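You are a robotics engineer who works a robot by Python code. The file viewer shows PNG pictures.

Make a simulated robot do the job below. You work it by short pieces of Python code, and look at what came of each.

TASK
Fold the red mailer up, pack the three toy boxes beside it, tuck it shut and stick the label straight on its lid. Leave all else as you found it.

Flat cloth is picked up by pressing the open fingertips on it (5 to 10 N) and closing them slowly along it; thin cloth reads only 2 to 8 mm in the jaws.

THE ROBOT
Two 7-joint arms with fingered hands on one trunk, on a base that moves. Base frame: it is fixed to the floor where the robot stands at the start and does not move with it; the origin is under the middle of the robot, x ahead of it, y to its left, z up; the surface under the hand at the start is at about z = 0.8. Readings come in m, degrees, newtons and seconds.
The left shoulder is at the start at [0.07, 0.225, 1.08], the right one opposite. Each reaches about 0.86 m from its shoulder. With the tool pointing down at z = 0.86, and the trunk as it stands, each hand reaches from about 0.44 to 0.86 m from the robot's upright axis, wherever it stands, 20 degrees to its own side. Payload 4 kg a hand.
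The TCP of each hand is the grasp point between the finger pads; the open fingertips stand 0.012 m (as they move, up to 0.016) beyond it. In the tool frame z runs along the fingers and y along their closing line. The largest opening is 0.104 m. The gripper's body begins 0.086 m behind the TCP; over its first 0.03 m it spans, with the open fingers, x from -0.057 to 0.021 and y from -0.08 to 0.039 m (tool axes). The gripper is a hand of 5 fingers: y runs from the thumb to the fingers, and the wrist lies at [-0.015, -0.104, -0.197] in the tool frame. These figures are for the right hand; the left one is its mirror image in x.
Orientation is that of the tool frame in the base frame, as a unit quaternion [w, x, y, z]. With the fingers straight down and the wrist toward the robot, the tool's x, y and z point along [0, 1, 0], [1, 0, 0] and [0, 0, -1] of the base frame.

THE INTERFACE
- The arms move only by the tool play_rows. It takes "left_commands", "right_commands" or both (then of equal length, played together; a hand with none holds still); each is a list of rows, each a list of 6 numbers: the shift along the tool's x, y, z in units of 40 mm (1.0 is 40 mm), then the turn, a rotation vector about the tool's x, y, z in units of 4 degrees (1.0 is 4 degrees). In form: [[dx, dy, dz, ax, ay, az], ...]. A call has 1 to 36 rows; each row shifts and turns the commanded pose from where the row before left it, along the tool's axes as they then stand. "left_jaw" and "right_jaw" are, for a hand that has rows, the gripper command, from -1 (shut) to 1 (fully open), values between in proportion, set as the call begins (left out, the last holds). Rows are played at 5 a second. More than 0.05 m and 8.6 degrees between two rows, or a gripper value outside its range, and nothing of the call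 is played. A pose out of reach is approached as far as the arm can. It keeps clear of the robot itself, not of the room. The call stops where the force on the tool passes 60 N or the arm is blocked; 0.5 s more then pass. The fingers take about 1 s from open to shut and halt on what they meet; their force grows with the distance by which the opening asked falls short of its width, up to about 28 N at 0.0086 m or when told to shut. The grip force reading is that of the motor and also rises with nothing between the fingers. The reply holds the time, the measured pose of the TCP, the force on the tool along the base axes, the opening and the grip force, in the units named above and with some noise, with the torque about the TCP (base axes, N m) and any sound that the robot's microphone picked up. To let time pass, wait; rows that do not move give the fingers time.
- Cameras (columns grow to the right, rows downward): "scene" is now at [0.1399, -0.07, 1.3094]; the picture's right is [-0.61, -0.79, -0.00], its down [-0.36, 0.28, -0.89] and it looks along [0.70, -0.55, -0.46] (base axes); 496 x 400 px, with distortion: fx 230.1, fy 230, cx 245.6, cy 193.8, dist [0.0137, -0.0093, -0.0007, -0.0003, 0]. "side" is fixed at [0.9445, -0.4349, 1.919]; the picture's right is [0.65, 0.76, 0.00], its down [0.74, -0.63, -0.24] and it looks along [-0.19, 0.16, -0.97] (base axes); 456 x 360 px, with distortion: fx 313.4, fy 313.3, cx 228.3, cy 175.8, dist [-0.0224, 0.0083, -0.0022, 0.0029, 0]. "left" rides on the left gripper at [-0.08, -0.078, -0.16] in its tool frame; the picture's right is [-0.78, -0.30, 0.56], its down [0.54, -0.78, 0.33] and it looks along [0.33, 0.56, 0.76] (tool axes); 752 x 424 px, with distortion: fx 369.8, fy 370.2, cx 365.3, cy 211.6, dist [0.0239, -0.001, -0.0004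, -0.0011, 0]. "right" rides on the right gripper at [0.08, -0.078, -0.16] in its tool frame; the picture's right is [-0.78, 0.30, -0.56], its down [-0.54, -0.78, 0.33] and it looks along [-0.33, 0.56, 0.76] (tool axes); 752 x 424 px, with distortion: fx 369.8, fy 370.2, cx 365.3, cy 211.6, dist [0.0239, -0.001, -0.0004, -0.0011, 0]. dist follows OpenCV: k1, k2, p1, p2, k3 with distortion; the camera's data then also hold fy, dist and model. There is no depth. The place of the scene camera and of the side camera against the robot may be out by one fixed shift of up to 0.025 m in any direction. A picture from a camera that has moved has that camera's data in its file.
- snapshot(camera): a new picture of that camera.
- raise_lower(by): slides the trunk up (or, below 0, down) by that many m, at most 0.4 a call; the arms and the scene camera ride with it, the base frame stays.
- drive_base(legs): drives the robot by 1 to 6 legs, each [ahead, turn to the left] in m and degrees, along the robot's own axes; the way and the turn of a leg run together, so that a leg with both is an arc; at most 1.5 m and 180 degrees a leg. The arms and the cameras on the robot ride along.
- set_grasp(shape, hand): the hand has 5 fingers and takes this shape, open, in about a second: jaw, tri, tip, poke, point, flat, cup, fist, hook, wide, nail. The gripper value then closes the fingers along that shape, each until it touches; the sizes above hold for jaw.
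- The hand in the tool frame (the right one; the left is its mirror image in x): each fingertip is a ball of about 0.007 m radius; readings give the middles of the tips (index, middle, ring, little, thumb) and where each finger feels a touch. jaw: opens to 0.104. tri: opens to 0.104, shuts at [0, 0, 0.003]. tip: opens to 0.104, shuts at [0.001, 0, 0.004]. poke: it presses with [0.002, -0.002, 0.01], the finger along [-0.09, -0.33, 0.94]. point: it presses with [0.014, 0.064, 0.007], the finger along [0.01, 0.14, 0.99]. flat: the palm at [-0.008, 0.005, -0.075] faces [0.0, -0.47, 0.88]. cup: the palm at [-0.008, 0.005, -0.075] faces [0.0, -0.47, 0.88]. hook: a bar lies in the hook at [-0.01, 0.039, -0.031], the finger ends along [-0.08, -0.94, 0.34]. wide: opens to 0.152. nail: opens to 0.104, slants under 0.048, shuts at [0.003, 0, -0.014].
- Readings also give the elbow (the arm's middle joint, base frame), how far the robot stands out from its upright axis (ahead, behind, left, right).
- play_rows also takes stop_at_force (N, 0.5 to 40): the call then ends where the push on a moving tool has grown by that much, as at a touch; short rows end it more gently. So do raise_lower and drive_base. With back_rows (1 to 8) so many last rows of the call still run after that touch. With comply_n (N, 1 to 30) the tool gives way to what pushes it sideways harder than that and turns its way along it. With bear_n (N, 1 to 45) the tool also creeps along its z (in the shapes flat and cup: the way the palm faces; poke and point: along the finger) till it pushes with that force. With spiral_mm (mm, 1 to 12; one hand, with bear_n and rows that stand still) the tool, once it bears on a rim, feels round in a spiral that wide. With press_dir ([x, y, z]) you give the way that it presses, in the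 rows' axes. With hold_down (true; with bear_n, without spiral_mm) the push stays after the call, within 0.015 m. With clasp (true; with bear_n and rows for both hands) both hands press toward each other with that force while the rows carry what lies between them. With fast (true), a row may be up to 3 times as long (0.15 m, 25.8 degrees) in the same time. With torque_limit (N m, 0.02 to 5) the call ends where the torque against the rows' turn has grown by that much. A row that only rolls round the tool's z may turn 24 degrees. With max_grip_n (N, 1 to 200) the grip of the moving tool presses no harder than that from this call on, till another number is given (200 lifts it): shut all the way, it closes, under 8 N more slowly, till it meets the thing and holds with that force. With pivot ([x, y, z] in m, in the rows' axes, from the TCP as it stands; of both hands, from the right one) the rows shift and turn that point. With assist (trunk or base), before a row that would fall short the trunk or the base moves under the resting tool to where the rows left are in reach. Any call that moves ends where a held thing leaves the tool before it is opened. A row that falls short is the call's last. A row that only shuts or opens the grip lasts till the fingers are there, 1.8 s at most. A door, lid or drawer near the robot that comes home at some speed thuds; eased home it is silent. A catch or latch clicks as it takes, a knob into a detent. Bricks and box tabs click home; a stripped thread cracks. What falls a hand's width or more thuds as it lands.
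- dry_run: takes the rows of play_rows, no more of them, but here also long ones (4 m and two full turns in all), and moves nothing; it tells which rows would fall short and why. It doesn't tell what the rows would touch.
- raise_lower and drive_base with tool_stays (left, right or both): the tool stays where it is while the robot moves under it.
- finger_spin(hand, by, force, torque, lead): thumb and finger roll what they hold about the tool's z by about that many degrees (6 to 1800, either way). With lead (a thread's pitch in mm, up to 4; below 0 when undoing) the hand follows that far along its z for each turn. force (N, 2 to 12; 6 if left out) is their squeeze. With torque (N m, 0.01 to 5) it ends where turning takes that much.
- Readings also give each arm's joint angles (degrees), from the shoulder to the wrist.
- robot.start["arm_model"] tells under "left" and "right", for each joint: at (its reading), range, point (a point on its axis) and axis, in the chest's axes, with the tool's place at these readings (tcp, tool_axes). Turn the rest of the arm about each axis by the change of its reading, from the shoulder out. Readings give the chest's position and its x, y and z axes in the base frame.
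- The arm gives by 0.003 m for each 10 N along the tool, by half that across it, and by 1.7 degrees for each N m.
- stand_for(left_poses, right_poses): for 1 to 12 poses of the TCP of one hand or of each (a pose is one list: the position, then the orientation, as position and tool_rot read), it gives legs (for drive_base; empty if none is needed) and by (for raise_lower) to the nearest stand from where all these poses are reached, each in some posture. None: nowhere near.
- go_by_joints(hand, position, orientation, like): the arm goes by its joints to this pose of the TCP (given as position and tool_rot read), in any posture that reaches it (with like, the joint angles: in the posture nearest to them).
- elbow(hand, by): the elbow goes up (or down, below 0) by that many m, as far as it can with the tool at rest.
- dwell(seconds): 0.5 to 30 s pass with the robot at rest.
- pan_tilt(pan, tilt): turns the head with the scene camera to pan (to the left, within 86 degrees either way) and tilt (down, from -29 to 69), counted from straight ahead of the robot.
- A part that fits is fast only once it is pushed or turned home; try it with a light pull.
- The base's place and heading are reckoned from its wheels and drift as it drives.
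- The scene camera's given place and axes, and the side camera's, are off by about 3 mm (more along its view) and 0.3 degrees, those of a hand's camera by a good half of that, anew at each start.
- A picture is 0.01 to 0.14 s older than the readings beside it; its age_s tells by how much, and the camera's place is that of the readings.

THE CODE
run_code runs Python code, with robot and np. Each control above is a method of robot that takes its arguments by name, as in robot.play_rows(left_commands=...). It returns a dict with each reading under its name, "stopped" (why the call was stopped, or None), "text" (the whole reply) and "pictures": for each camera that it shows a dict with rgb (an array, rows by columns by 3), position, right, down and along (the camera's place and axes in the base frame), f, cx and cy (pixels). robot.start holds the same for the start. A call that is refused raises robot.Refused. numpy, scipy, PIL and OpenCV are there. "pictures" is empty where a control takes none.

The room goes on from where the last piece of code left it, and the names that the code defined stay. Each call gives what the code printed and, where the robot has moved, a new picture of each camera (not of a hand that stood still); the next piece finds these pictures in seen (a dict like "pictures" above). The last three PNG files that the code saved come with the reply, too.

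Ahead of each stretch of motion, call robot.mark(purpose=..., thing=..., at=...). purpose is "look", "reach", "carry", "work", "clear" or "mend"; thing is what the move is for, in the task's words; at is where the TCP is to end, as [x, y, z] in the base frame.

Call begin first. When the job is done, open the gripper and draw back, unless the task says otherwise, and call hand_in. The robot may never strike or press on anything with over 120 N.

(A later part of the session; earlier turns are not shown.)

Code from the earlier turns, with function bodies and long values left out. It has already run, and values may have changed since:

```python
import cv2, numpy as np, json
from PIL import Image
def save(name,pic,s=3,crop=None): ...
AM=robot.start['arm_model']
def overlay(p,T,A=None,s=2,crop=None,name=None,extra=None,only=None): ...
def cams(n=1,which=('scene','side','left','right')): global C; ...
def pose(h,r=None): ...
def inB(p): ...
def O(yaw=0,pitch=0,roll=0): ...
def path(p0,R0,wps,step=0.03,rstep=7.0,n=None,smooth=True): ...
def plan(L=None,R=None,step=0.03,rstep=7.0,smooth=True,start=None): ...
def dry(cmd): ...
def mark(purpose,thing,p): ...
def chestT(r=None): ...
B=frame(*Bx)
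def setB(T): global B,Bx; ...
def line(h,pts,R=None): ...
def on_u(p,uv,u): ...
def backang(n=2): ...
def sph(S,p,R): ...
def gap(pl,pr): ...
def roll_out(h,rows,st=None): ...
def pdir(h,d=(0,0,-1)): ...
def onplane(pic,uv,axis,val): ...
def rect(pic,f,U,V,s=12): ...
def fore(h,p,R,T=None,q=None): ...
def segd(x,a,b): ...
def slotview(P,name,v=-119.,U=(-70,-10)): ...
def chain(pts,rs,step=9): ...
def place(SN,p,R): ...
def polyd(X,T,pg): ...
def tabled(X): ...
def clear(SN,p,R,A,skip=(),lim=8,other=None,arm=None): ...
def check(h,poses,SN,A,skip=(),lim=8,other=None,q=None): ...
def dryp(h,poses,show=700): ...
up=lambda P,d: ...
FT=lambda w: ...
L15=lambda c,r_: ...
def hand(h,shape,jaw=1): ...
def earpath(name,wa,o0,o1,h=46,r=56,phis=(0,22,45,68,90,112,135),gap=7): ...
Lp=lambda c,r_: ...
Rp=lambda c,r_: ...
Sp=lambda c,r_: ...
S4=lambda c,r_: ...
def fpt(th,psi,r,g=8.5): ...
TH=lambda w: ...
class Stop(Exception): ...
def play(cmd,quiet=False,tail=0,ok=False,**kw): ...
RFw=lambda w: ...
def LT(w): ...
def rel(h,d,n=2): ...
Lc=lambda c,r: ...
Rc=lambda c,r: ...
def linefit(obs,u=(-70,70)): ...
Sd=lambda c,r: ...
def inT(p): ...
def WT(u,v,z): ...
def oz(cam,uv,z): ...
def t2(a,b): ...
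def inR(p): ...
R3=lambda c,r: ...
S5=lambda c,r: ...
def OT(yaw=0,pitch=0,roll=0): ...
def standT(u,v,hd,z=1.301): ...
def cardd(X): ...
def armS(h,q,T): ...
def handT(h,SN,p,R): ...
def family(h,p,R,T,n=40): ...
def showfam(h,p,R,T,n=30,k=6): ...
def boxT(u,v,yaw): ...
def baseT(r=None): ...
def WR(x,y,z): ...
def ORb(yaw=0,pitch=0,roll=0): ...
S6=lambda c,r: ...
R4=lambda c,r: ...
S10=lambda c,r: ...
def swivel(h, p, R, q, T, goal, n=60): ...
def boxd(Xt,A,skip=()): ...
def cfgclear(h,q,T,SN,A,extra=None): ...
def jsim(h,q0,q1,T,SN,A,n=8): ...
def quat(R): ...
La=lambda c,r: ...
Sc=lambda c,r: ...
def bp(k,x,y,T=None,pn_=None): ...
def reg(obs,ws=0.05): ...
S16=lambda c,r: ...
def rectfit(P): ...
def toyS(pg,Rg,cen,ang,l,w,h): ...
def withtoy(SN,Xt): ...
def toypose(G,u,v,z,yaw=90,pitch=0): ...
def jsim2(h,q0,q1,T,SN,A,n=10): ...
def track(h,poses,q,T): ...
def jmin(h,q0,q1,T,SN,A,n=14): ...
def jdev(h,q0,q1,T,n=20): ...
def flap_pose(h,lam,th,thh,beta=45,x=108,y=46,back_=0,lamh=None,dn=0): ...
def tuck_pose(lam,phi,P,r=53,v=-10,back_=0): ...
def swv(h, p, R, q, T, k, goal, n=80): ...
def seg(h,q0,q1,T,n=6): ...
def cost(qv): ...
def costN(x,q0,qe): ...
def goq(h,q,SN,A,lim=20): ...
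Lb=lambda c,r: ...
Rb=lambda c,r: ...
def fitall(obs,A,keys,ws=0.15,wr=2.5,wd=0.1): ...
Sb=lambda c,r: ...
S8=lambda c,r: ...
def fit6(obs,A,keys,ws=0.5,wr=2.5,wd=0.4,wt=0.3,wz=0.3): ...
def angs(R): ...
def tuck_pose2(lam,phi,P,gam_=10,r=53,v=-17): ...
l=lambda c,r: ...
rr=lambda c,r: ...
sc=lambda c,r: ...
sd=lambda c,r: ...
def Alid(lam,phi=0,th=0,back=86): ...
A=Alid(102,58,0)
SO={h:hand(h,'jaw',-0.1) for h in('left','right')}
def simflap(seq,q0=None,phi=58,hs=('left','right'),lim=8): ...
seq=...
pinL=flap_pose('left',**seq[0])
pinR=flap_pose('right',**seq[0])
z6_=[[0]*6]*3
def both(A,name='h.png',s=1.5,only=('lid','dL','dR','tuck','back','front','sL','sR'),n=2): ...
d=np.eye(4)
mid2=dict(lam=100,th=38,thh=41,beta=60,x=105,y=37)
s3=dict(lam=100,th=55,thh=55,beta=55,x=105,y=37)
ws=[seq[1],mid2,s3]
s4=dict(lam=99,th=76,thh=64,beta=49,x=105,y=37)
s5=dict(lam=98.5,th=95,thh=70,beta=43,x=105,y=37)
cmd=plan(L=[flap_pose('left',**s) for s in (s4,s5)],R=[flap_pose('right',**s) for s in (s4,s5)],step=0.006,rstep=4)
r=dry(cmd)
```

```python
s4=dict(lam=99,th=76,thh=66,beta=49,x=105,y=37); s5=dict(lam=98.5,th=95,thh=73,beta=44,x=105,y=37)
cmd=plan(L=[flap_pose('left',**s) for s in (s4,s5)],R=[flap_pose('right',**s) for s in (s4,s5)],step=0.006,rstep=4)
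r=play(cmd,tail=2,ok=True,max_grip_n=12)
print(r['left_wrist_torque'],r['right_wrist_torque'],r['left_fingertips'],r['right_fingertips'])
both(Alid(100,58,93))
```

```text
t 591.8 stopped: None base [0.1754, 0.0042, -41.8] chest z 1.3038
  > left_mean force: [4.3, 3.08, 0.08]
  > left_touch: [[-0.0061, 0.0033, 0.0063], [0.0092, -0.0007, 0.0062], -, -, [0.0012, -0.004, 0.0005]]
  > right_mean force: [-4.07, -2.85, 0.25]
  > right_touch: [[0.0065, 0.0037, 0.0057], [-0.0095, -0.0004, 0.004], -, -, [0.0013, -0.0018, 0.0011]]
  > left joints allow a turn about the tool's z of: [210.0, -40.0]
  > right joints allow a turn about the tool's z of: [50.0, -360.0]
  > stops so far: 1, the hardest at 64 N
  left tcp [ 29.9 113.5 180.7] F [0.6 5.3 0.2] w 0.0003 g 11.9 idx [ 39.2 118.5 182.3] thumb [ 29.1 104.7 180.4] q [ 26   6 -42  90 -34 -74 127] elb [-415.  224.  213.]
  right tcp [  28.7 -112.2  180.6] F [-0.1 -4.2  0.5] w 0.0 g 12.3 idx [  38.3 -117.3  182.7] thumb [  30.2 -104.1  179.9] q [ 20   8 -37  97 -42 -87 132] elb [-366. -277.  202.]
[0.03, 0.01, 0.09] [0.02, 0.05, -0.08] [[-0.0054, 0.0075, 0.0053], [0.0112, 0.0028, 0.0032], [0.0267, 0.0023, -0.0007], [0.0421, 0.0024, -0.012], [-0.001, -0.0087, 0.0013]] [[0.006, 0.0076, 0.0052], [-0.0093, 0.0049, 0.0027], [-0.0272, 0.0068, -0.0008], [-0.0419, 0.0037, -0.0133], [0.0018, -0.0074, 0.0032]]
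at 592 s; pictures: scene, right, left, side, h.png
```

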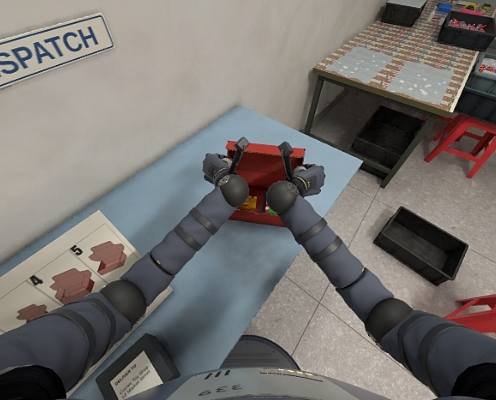

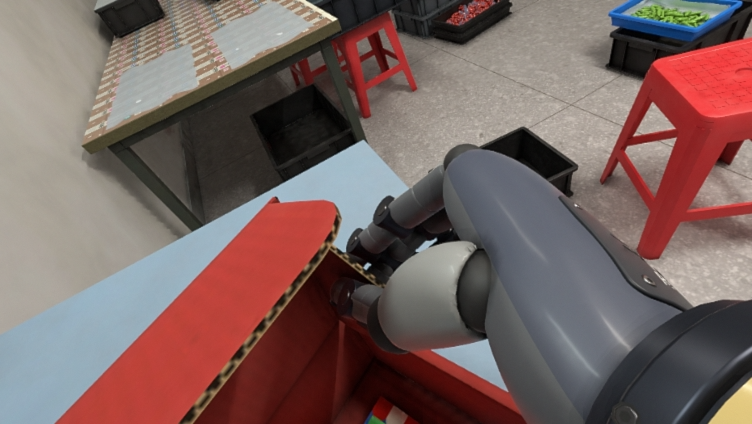

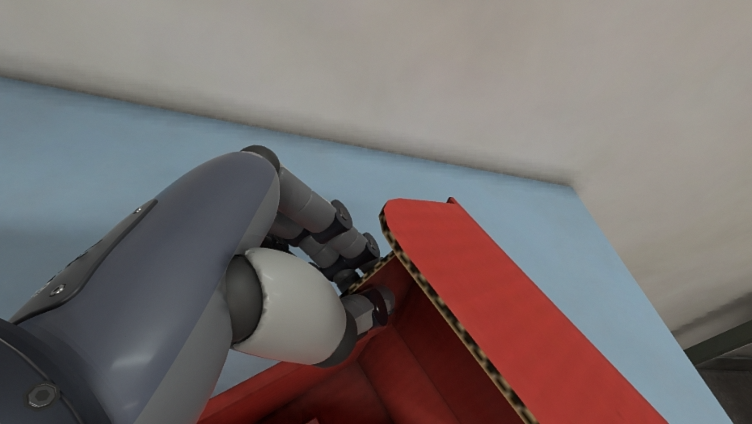

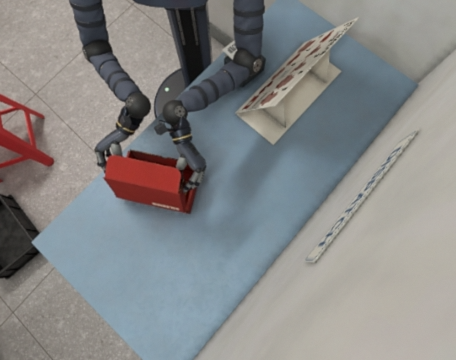

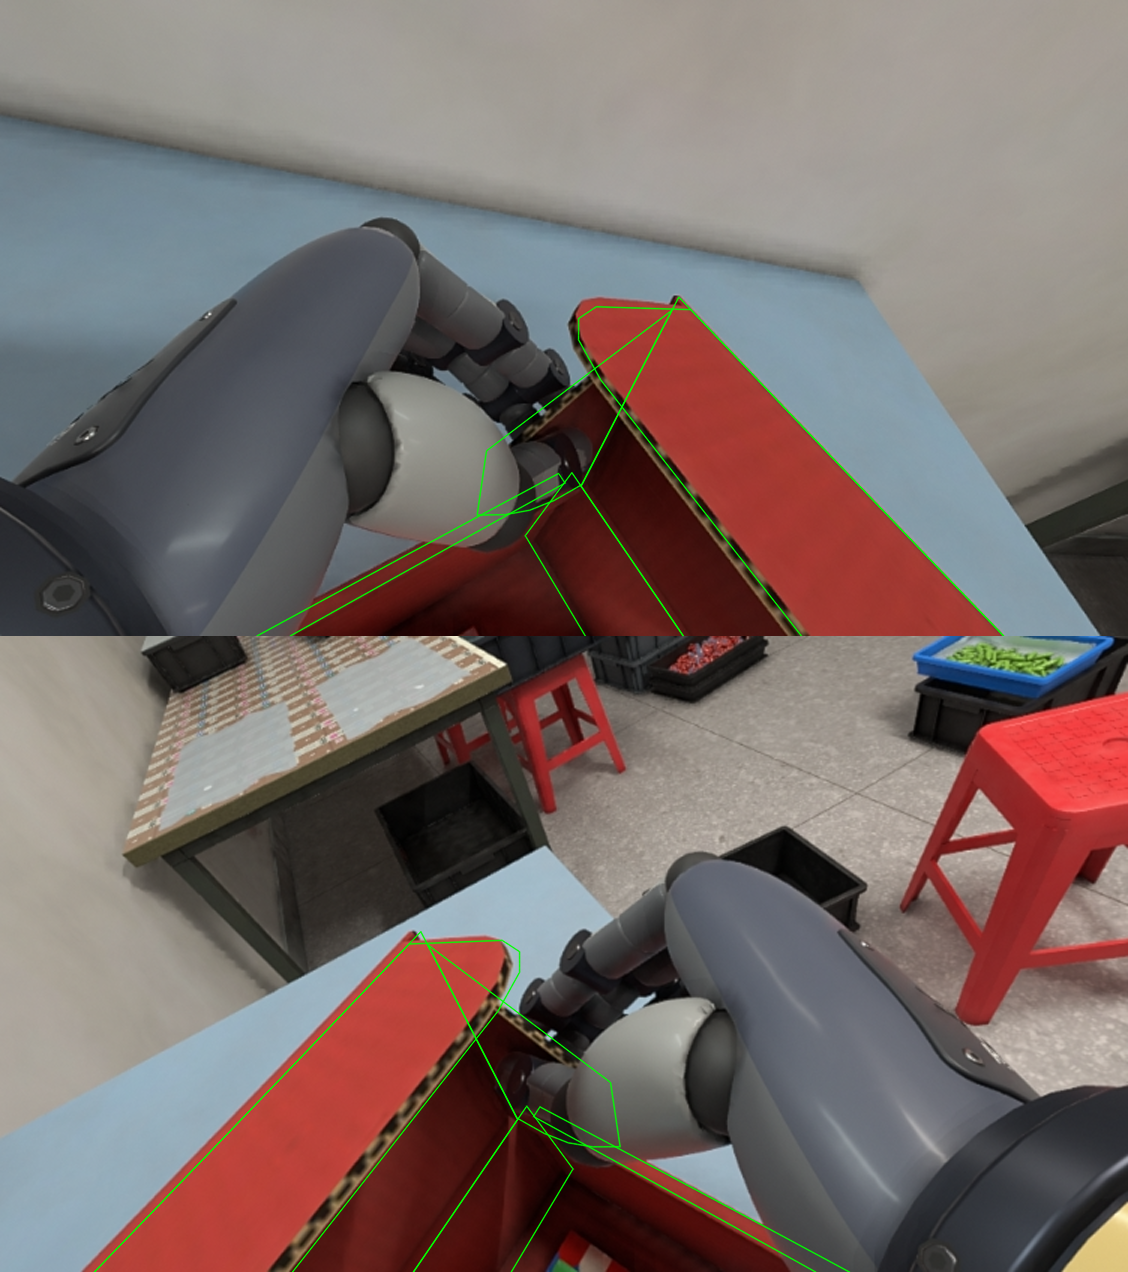

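```python
s6=dict(lam=108,th=95,thh=72,beta=43,lamh=104,x=105,y=37); s7=dict(lam=118,th=95,thh=70,beta=42,lamh=110,x=105,y=37); s8=dict(lam=127,th=93,thh=68,beta=42,lamh=115,x=105,y=37)
simflap([s5,s6,s7,s8],lim=30)
print(angs(pose('left')[1]),angs(pose('right')[1]))
cmd=plan(L=[flap_pose('left',**s) for s in (s6,s7,s8)],R=[flap_pose('right',**s) for s in (s6,s7,s8)],step=0.007,rstep=4)
r=dry(cmd)
for h in('left','right'):
    p,R=flap_pose(h,**s8); s=1 if h=='left' else -1
    for du,dv,dz in((0,0,0),(-20,0,0),(-40,2,0),(-60,8,3),(-70,30,8),(-70,60,20)):
        print(h,du,clear(hand(h,'jaw',-0.7),p+B[:3,:3]@np.array([du,s*dv,dz])/1000,R,Alid(124,58,89),lim=14))
cams(2); save('s.png',C['scene'],5,(170,120,350,250)); save('d.png',C['side'],6,(75,115,235,235))
```

```text
left
  [98.5, 95, 73, 44, 105, 37] [ 30 112 180] [ 70   4 -54] [ 22   1 -36  90 -38 -69 121]  lid/idx:22 other/wrist:28 |  [-112.  596.  203.] box -2/idx card 104/upper
  [108, 95, 72, 43, 104, 105, 37] [ 14 112 169] [ 65   9 -60] [ 15   0 -33  92 -47 -60 126]  lid/idx:22 tuck/thumb:27 |  [-139.  624.  188.] box -2/idx card 120/upper
  [118, 95, 70, 42, 110, 105, 37] [  0 112 156] [ 56  17 -66] [  8  -1 -30  91 -59 -48 134]  lid/idx:21 tuck/thumb:23 |  [-165.  650.  179.] box -2/idx card 131/fore
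  [127, 93, 68, 42, 115, 105, 37] [-11 113 142] [ 45  27 -69] [  4  -1 -27  89 -71 -40 145]  lid/idx:21 tuck/thumb:17 efL/lit:25 oL/lit:20 sL/lit:20 iL/lit:23 |  [-180.  666.  175.] box -2/idx card 125/fore
right
  [98.5, 95, 73, 44, 105, 37] [  30 -112  180] [-70   4  54] [ 15   0 -27  97 -49 -78 124]  lid/idx:22 other/wrist:28 | 
  [108, 95, 72, 43, 104, 105, 37] [  14 -112  169] [-65   9  60] [  8  -1 -26  98 -58 -70 131]  lid/idx:22 tuck/thumb:27 | 
  [118, 95, 70, 42, 110, 105, 37] [   0 -112  156] [-56  17  66] [  3   0 -26  97 -67 -62 141]  lid/idx:21 tuck/thumb:23 | 
  [127, 93, 68, 42, 115, 105, 37] [ -11 -113  142] [-45  27  69] [  0   1 -27  94 -76 -58 151]  lid/idx:21 tuck/thumb:17 efR/lit:25 oR/lit:20 sR/lit:20 iR/lit:23 | 
[ 70.2   4.2 -53.9] [-70.4   4.2  54. ]
dry 9 : every row is in reach
left fingertips at the last pose, as now bent (base frame): [[0.681, -0.356, 0.946], [0.678, -0.35, 0.931], [0.677, -0.341, 0.917], [0.673, -0.327, 0.906], [0.665, -0.357, 0.941]]
right fingertips at the last pose, as now bent (base frame): [[0.504, -0.502, 0.947], [0.499, -0.498, 0.933], [0.489, -0.497, 0.918], [0.475, -0.488, 0.907], [0.508, -0.487, 0.942]]
left 0 dL/idx:1
left -20 dL/idx:1
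left -40 dL/idx:3
left -60 
left -70 
left -70 
right 0 dR/idx:1
right -20 dR/idx:1
right -40 dR/idx:3
right -60 
right -70 
right -70
at 592 s; pictures: scene, side, s.png, d.png
```

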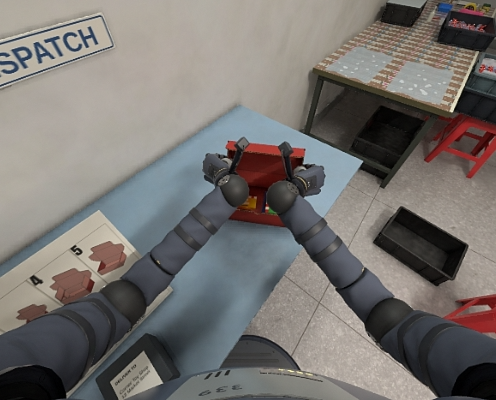

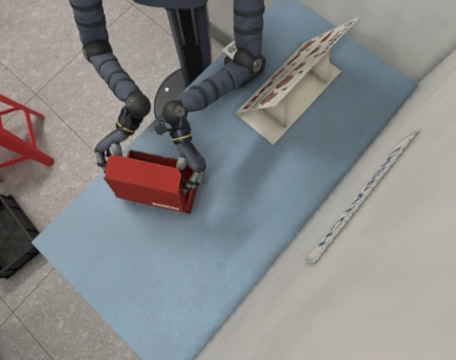

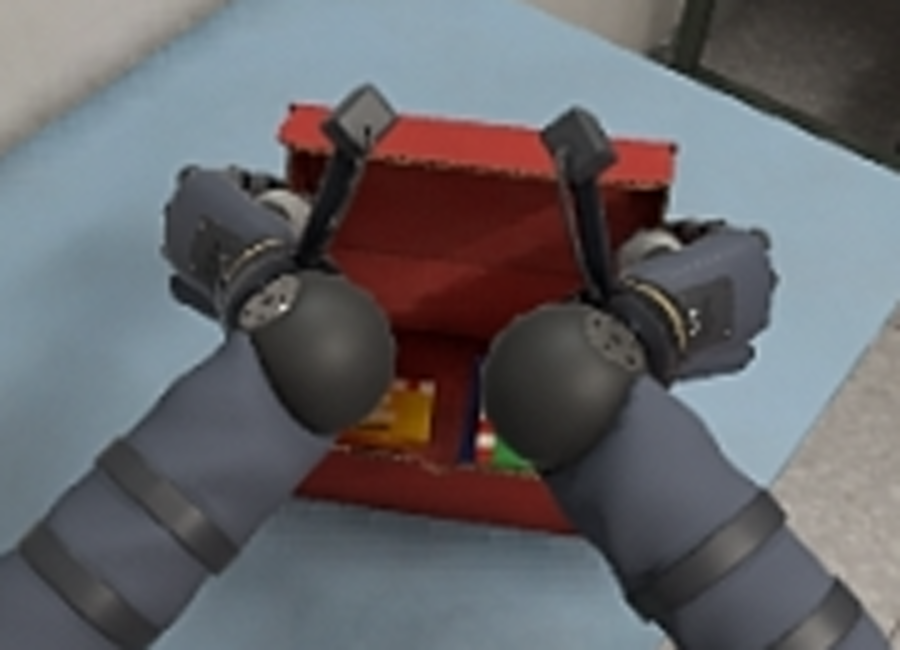

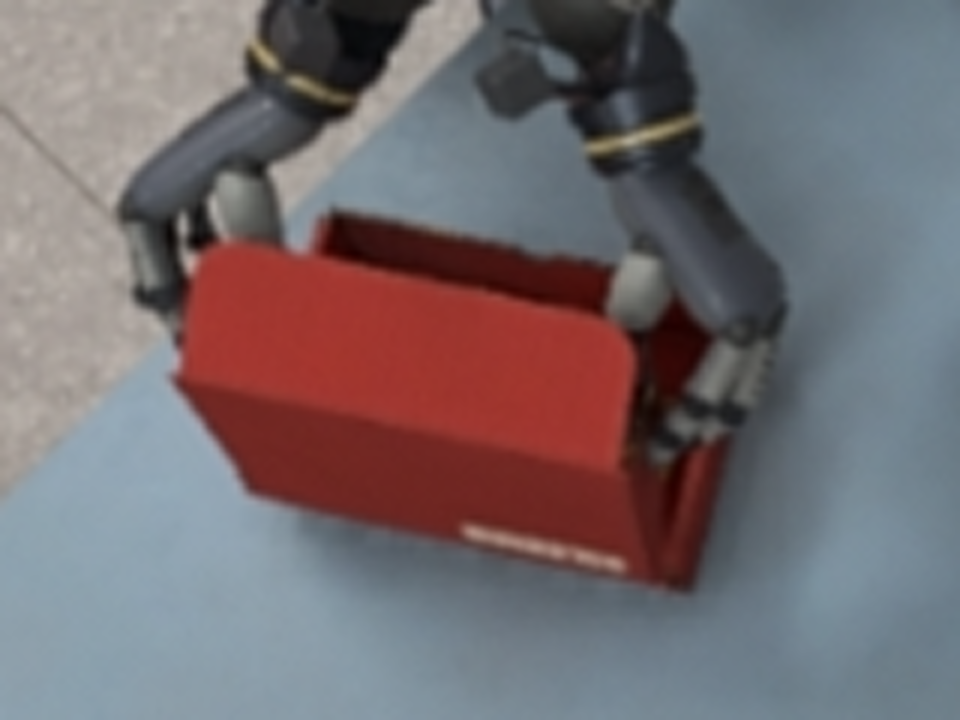

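```python
mark('work','mailer lid and dust flaps',flap_pose('left',**s8)[0])
r=play(cmd,tail=2,ok=True,stop_at_force=9)
print(r['left_wrist_torque'],r['right_wrist_torque'],r['left_fingertips'],r['right_fingertips'])
both(Alid(127,58,93))
overlay(C['side'],B,Alid(127,58,93),6,(75,115,235,235),'d.png',only=('lid','dL','dR','tuck','back','front','sL','sR'))
```

```text
t 594.7 stopped: None base [0.1753, 0.0042, -41.8] chest z 1.3039
  > left_mean force: [5.4, 3.09, 3.74]
  > left_touch: [[-0.008, 0.0043, 0.0071], [0.0092, -0.002, 0.0056], -, -, [0.0015, -0.0037, 0.0014]]
  > right_mean force: [-5.25, -3.87, -0.21]
  > right_touch: [[0.0067, 0.0047, 0.006], [-0.0082, 0.0017, 0.0047], -, -, [-0.0011, -0.0022, 0.0018]]
  > left joints allow a turn about the tool's z of: [340.0, -100.0]
  > right joints allow a turn about the tool's z of: [90.0, -360.0]
  > stops so far: 1, the hardest at 64 N
  left tcp [-12.  113.7 143. ] F [0.2 7.1 3.5] w 0.0 g 12.1 idx [ -3.  118.1 149.2] thumb [-13.5 105.  142.2] q [ 15  13 -47  89 -60 -56 156] elb [-484.  251.  190.]
  right tcp [ -11.  -113.9  144.4] F [-0.4 -6.5 -0.4] w 0.0 g 11.3 idx [  -1.5 -119.6  148.9] thumb [  -9.9 -106.9  144. ] q [ 10  15 -45  94 -63 -74 159] elb [-418. -324.  189.]
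[-0.09, -0.01, 0.22] [-0.04, -0.06, -0.18] [[-0.0069, 0.0081, 0.0051], [0.0107, 0.0037, 0.0041], [0.0267, 0.0023, -0.0007], [0.0421, 0.0024, -0.012], [-0.001, -0.0087, 0.0013]] [[0.0051, 0.0092, 0.0056], [-0.0108, 0.0062, 0.0034], [-0.0272, 0.0068, -0.0008], [-0.0419, 0.0037, -0.0133], [0.0016, -0.0062, 0.0031]]
at 595 s; pictures: scene, right, left, side, h.png, d.png
```

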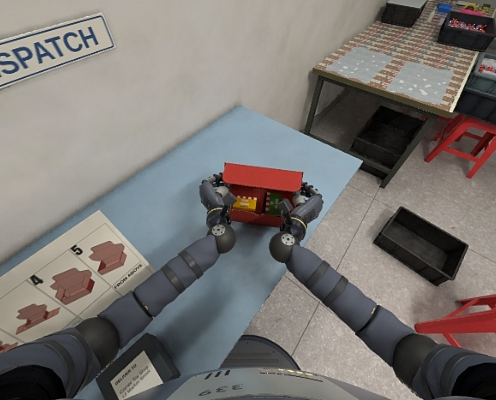

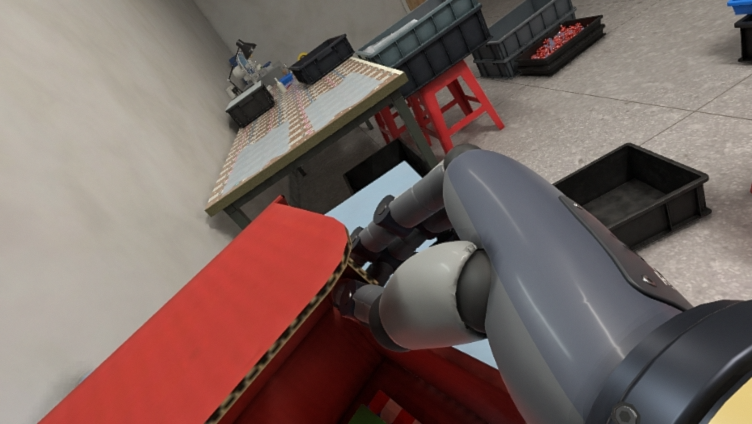

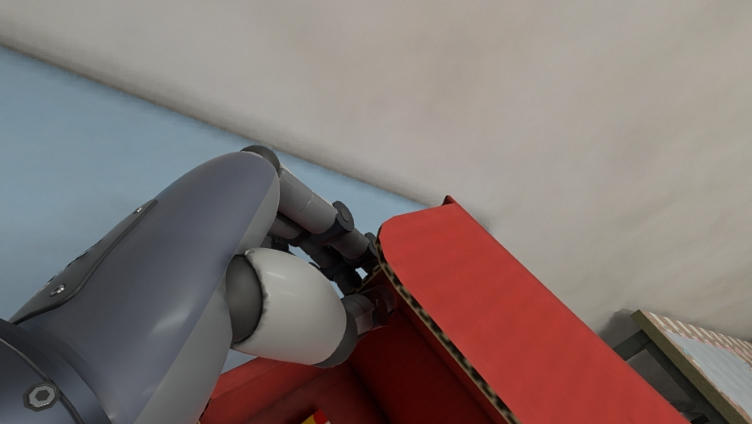

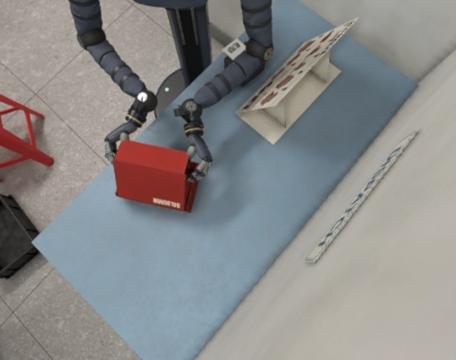

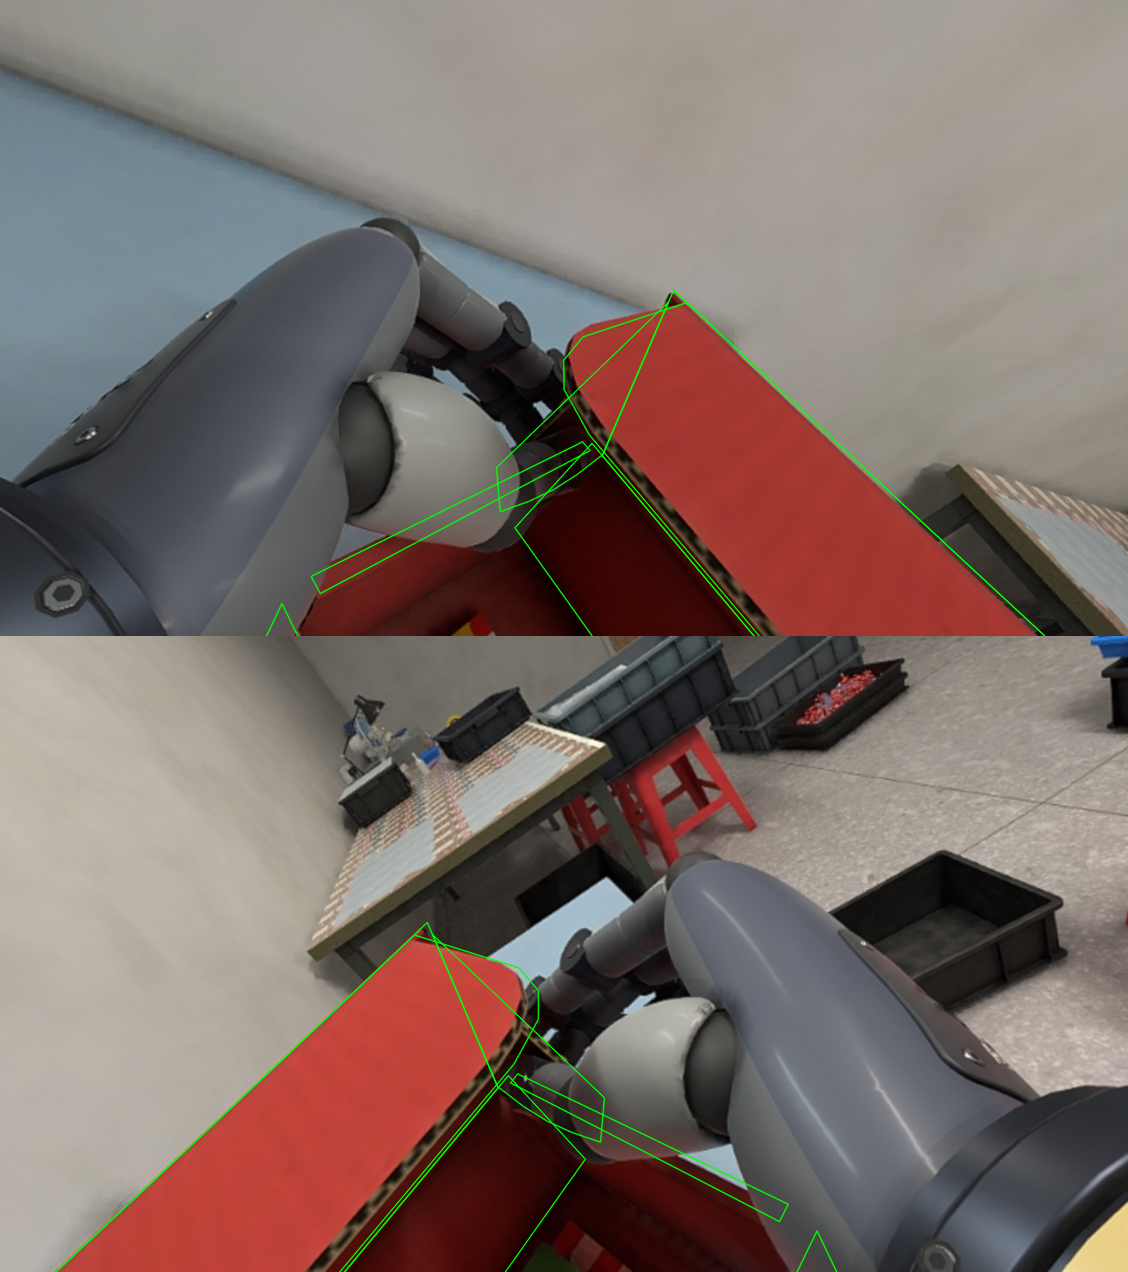

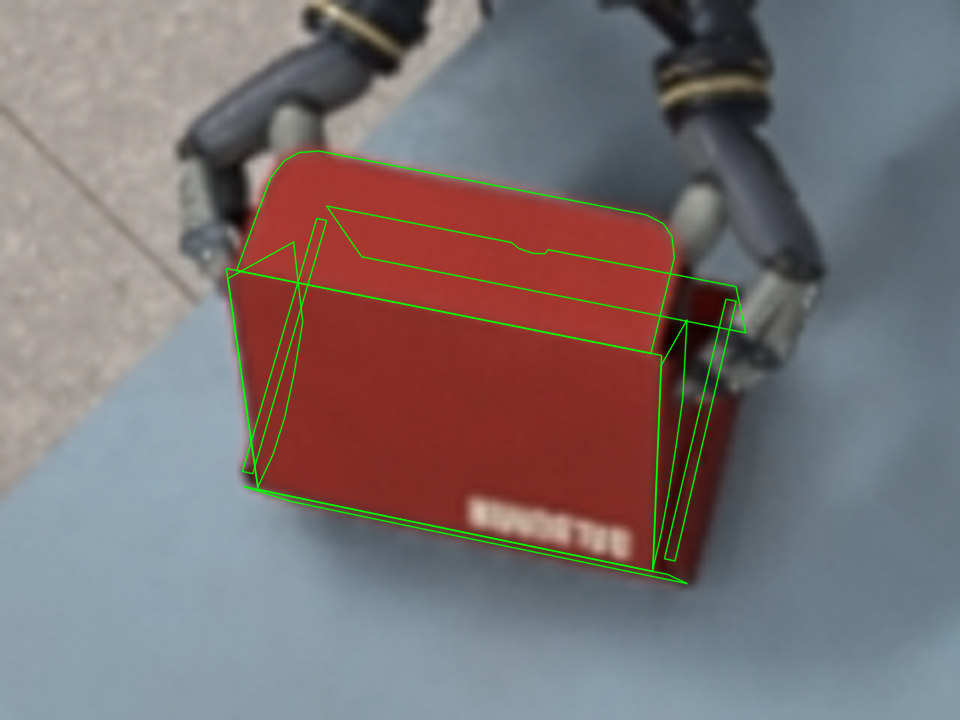

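```python
cams(6,('left','right'))
def g2(im,g=0.5): return (255*(np.asarray(im)/255.)**g).astype(np.uint8)
a_=cv2.resize(g2(C['left']['rgb'])[270:424,230:480],None,fx=4,fy=4,interpolation=cv2.INTER_CUBIC); b_=cv2.resize(g2(C['right']['rgb'])[270:424,270:520],None,fx=4,fy=4,interpolation=cv2.INTER_CUBIC)
Image.fromarray(np.vstack([a_,b_])).save('h.png')
```

```text
at 595 s; pictures: h.png
```

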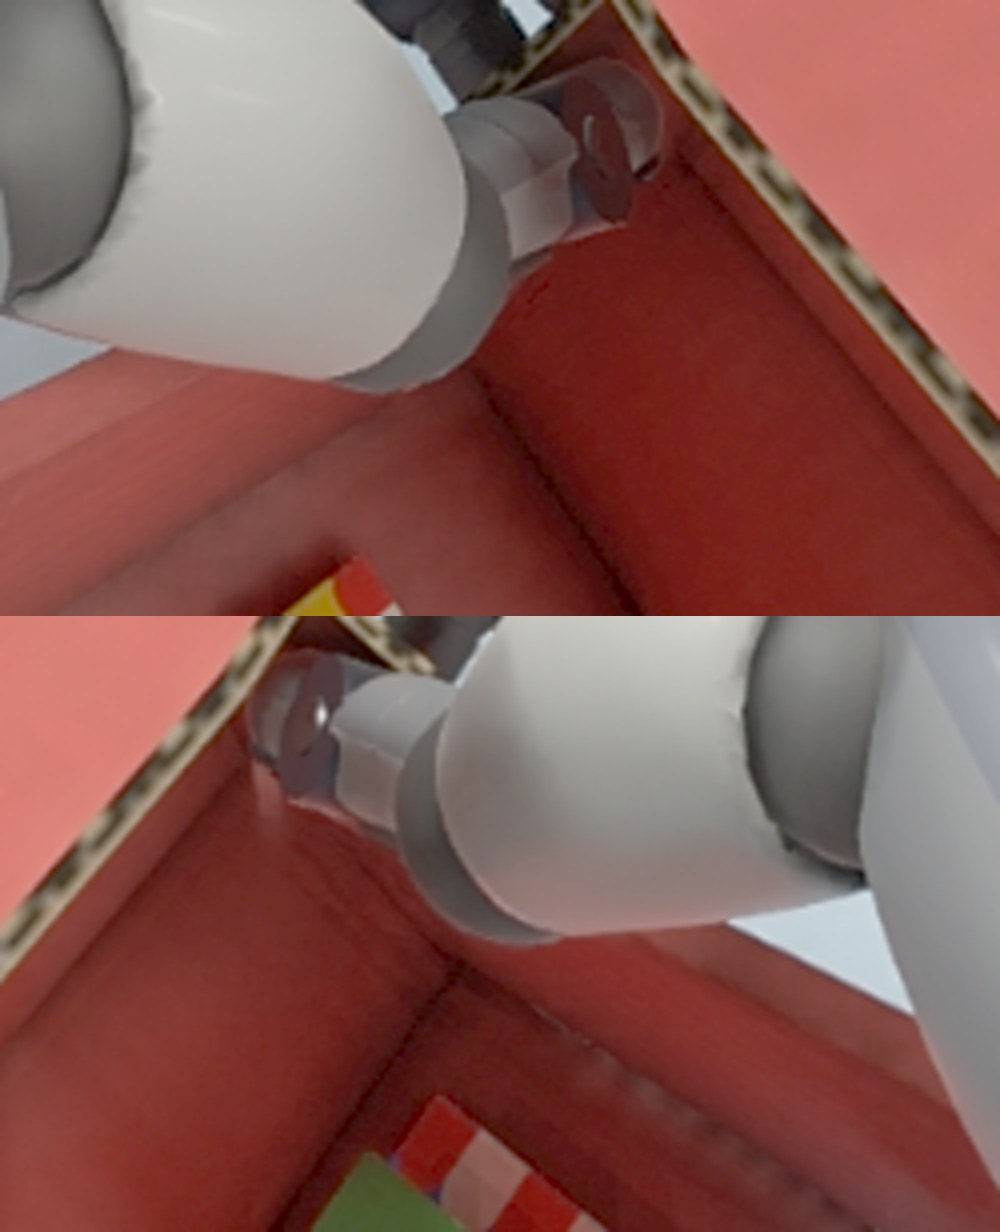

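```python
SN7={h:hand(h,'jaw',-0.6) for h in('left','right')}
def offs(h,du,dv,dz,R=None):
    p,R0=pose(h); return (p+B[:3,:3]@np.array([du,dv,dz])/1000, R0 if R is None else R)
wl=[offs('left',-25,1,0),offs('left',-52,4,2),offs('left',-72,22,10,O(42,26,-64))]
wr=[offs('right',-25,-1,0),offs('right',-52,-4,2),offs('right',-72,-22,10,O(-42,26,64))]
Ao=Alid(124,58,89)
check('left',path(*pose('left'),wl,0.015),SN7['left'],Ao,lim=12); check('right',path(*pose('right'),wr,0.015),SN7['right'],Ao,lim=12)
mark('clear','dust flaps of the mailer lid',wl[-1][0])
r=play(dict(left_commands=[[0]*6]*2,right_commands=[[0]*6]*2),left_jaw=-0.6,right_jaw=-0.6,ok=True)
assert abs(r['left_wrist_force'][2])<4
r=play(plan(L=wl,R=wr,step=0.018),tail=1,ok=True)
both(Alid(124,58,89))
overlay(C['side'],B,Alid(124,58,89),6,(75,115,235,235),'d.png',only=('lid','dL','dR','tuck','back','front','sL','sR'))
```

```text
0 [-25 114 143] [  4   3 -32  92 -69 -44 148]  dL/idx:4
1 [-39 115 143] [  0   0 -27  94 -72 -40 146]  dL/idx:5
2 [-53 115 144] [ -3   0 -27  97 -73 -39 145]  dL/idx:5
3 [-65 118 145] [ -6   0 -26  99 -73 -38 144]  
4 [-74 126 148] [ -8   1 -24 103 -67 -36 134]  
5 [-84 136 153] [ -9   2 -22 107 -59 -36 125]  
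0 [ -24 -114  144] [  0   5 -31  97 -74 -62 153]  dR/idx:4
1 [ -38 -115  144] [ -4   3 -29  98 -77 -59 152]  dR/idx:5
2 [ -52 -115  145] [ -6   3 -30 100 -78 -60 152]  dR/idx:5
3 [ -64 -118  147] [ -8   3 -30 103 -78 -60 152]  
4 [ -74 -126  150] [-10   4 -29 107 -76 -58 146]  
5 [ -83 -136  154] [-13   5 -27 111 -73 -57 139]  
t 596.4 stopped: None base [0.1754, 0.0042, -41.8] chest z 1.3039
  > left_mean force: [1.94, 1.46, 1.23]
  > left_touch: [[-0.0069, 0.0122, 0.0054], -, -, -, -]
  > right_mean force: [-2.11, -1.65, 0.46]
  > right_touch: [[0.0075, 0.0126, 0.0052], -, -, -, -]
  > left joints allow a turn about the tool's z of: [340.0, -100.0]
  > right joints allow a turn about the tool's z of: [90.0, -360.0]
  > stops so far: 1, the hardest at 64 N
  left tcp [-12.2 110.6 139.6] F [-0.4  1.9 -0.1] w 0.022 g 0.1 idx [ -1.4 125.1 146.5] thumb [-15.7  93.5 136.3] q [ 15  13 -47  89 -60 -56 156] elb [-484.  253.  191.]
  right tcp [ -10.2 -111.3  141.8] F [-0.4 -1.   0.4] w 0.0213 g 0.1 idx [   2.7 -125.8  148.7] thumb [-14.  -94.1 137.8] q [ 10  15 -45  94 -63 -73 158] elb [-416. -322.  187.]
t 598.3 stopped: None base [0.1754, 0.0042, -41.8] chest z 1.304
  > left joints allow a turn about the tool's z of: [330.0, -110.0]
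  > right joints allow a turn about the tool's z of: [100.0, -350.0]
  > stops so far: 1, the hardest at 64 N
  left tcp [-84.  134.9 154.8] F [ 0.  -0.4  0.2] w 0.0225 g 0.1 idx [-72.1 146.6 162.7] thumb [-89.3 117.2 149.9] q [  7  24 -48 107 -54 -60 146] elb [-538.  310.  199.]
  right tcp [ -83.2 -135.   153.2] F [ 0.1 -0.6 -0.6] w 0.022 g 0.1 idx [ -72.  -146.6  159.9] thumb [ -88.1 -118.3  148.3] q [  0  23 -47 111 -62 -78 150] elb [-461. -373.  193.]
at 598 s; pictures: scene, right, left, side, h.png, d.png
```

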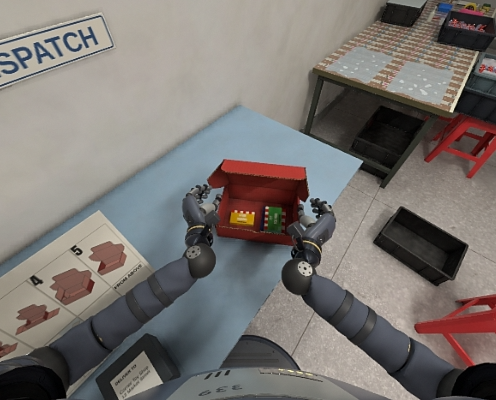

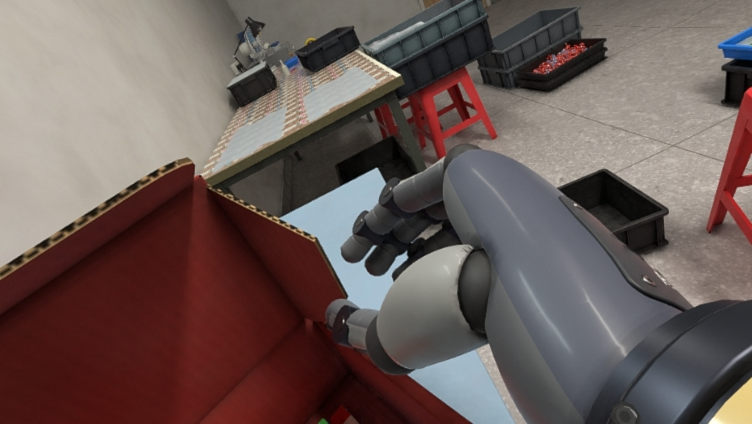

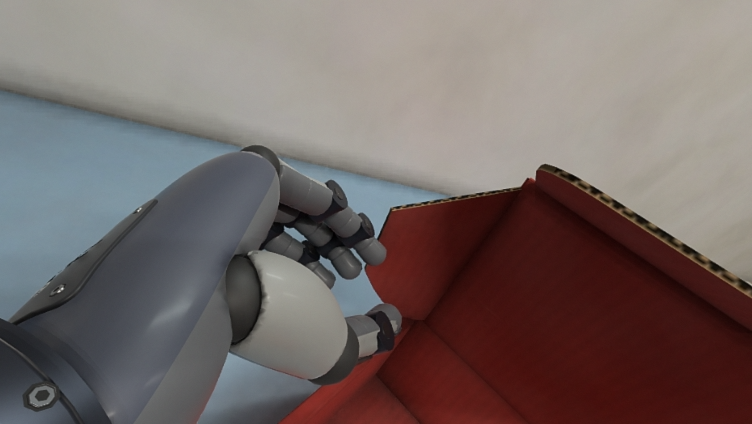

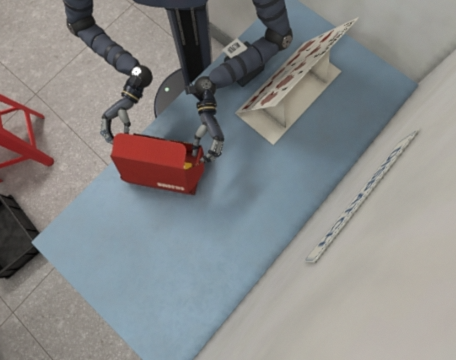

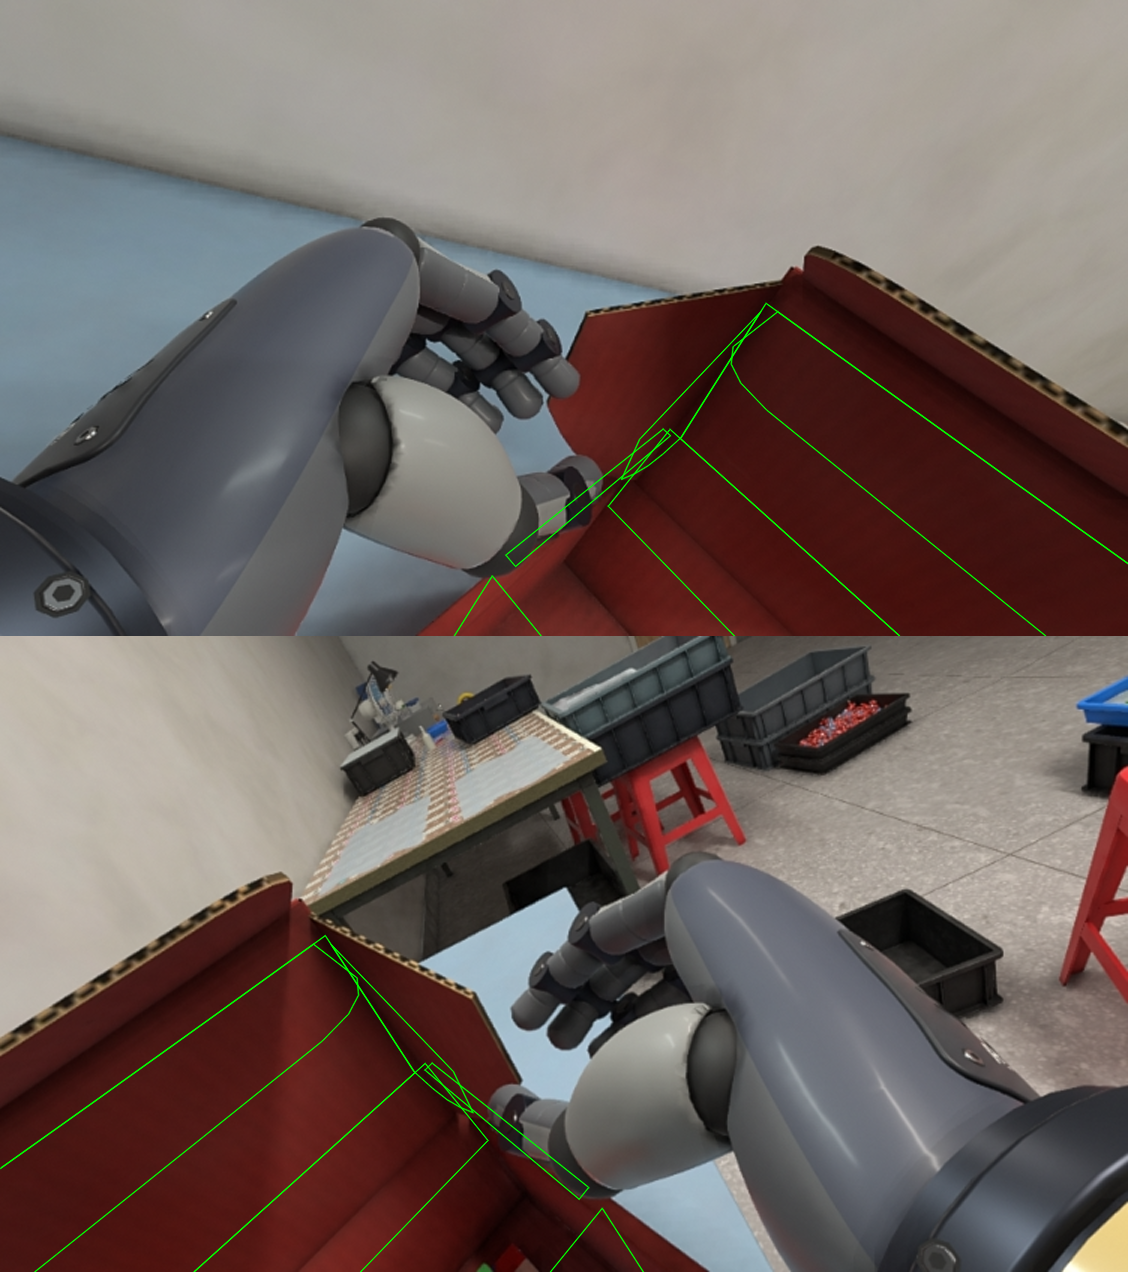

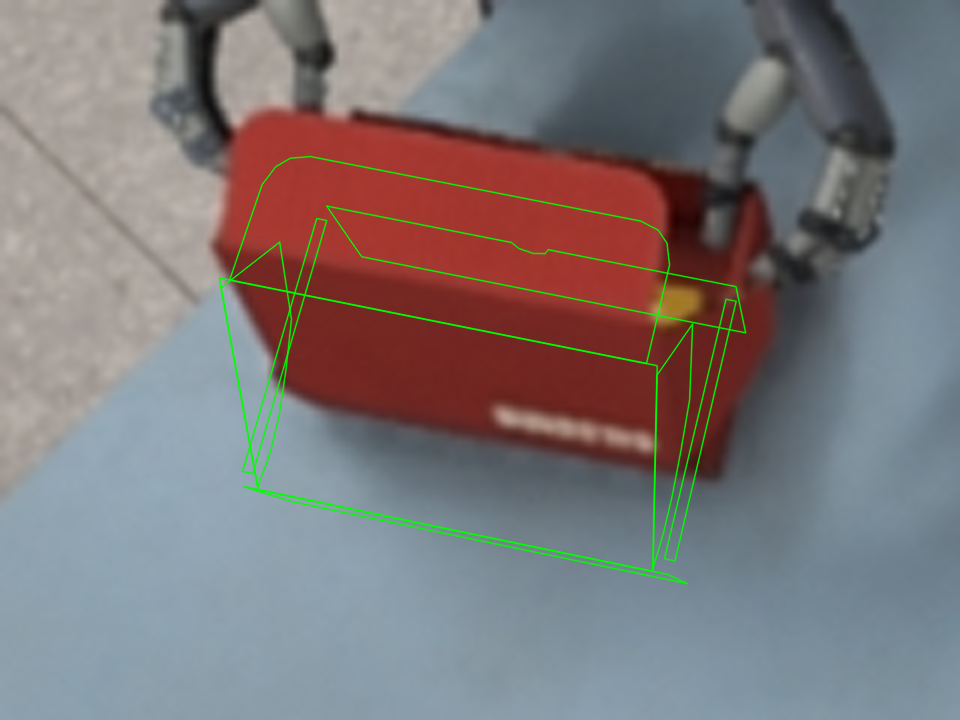

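```python
cams(4)
save('s.png',g2(C['scene']['rgb'],0.8),8,(190,145,340,255)); save('d.png',g2(C['side']['rgb'],0.8),8,(85,115,235,210))
a_=cv2.resize(g2(C['left']['rgb'],0.7)[140:424,250:650],None,fx=2.5,fy=2.5,interpolation=cv2.INTER_CUBIC); b_=cv2.resize(g2(C['right']['rgb'],0.7)[140:424,80:480],None,fx=2.5,fy=2.5,interpolation=cv2.INTER_CUBIC)
Image.fromarray(np.vstack([a_,b_])).save('h.png'); print(a_.shape)
```

```text
(710, 1000, 3)
at 598 s; pictures: s.png, d.png, h.png
```

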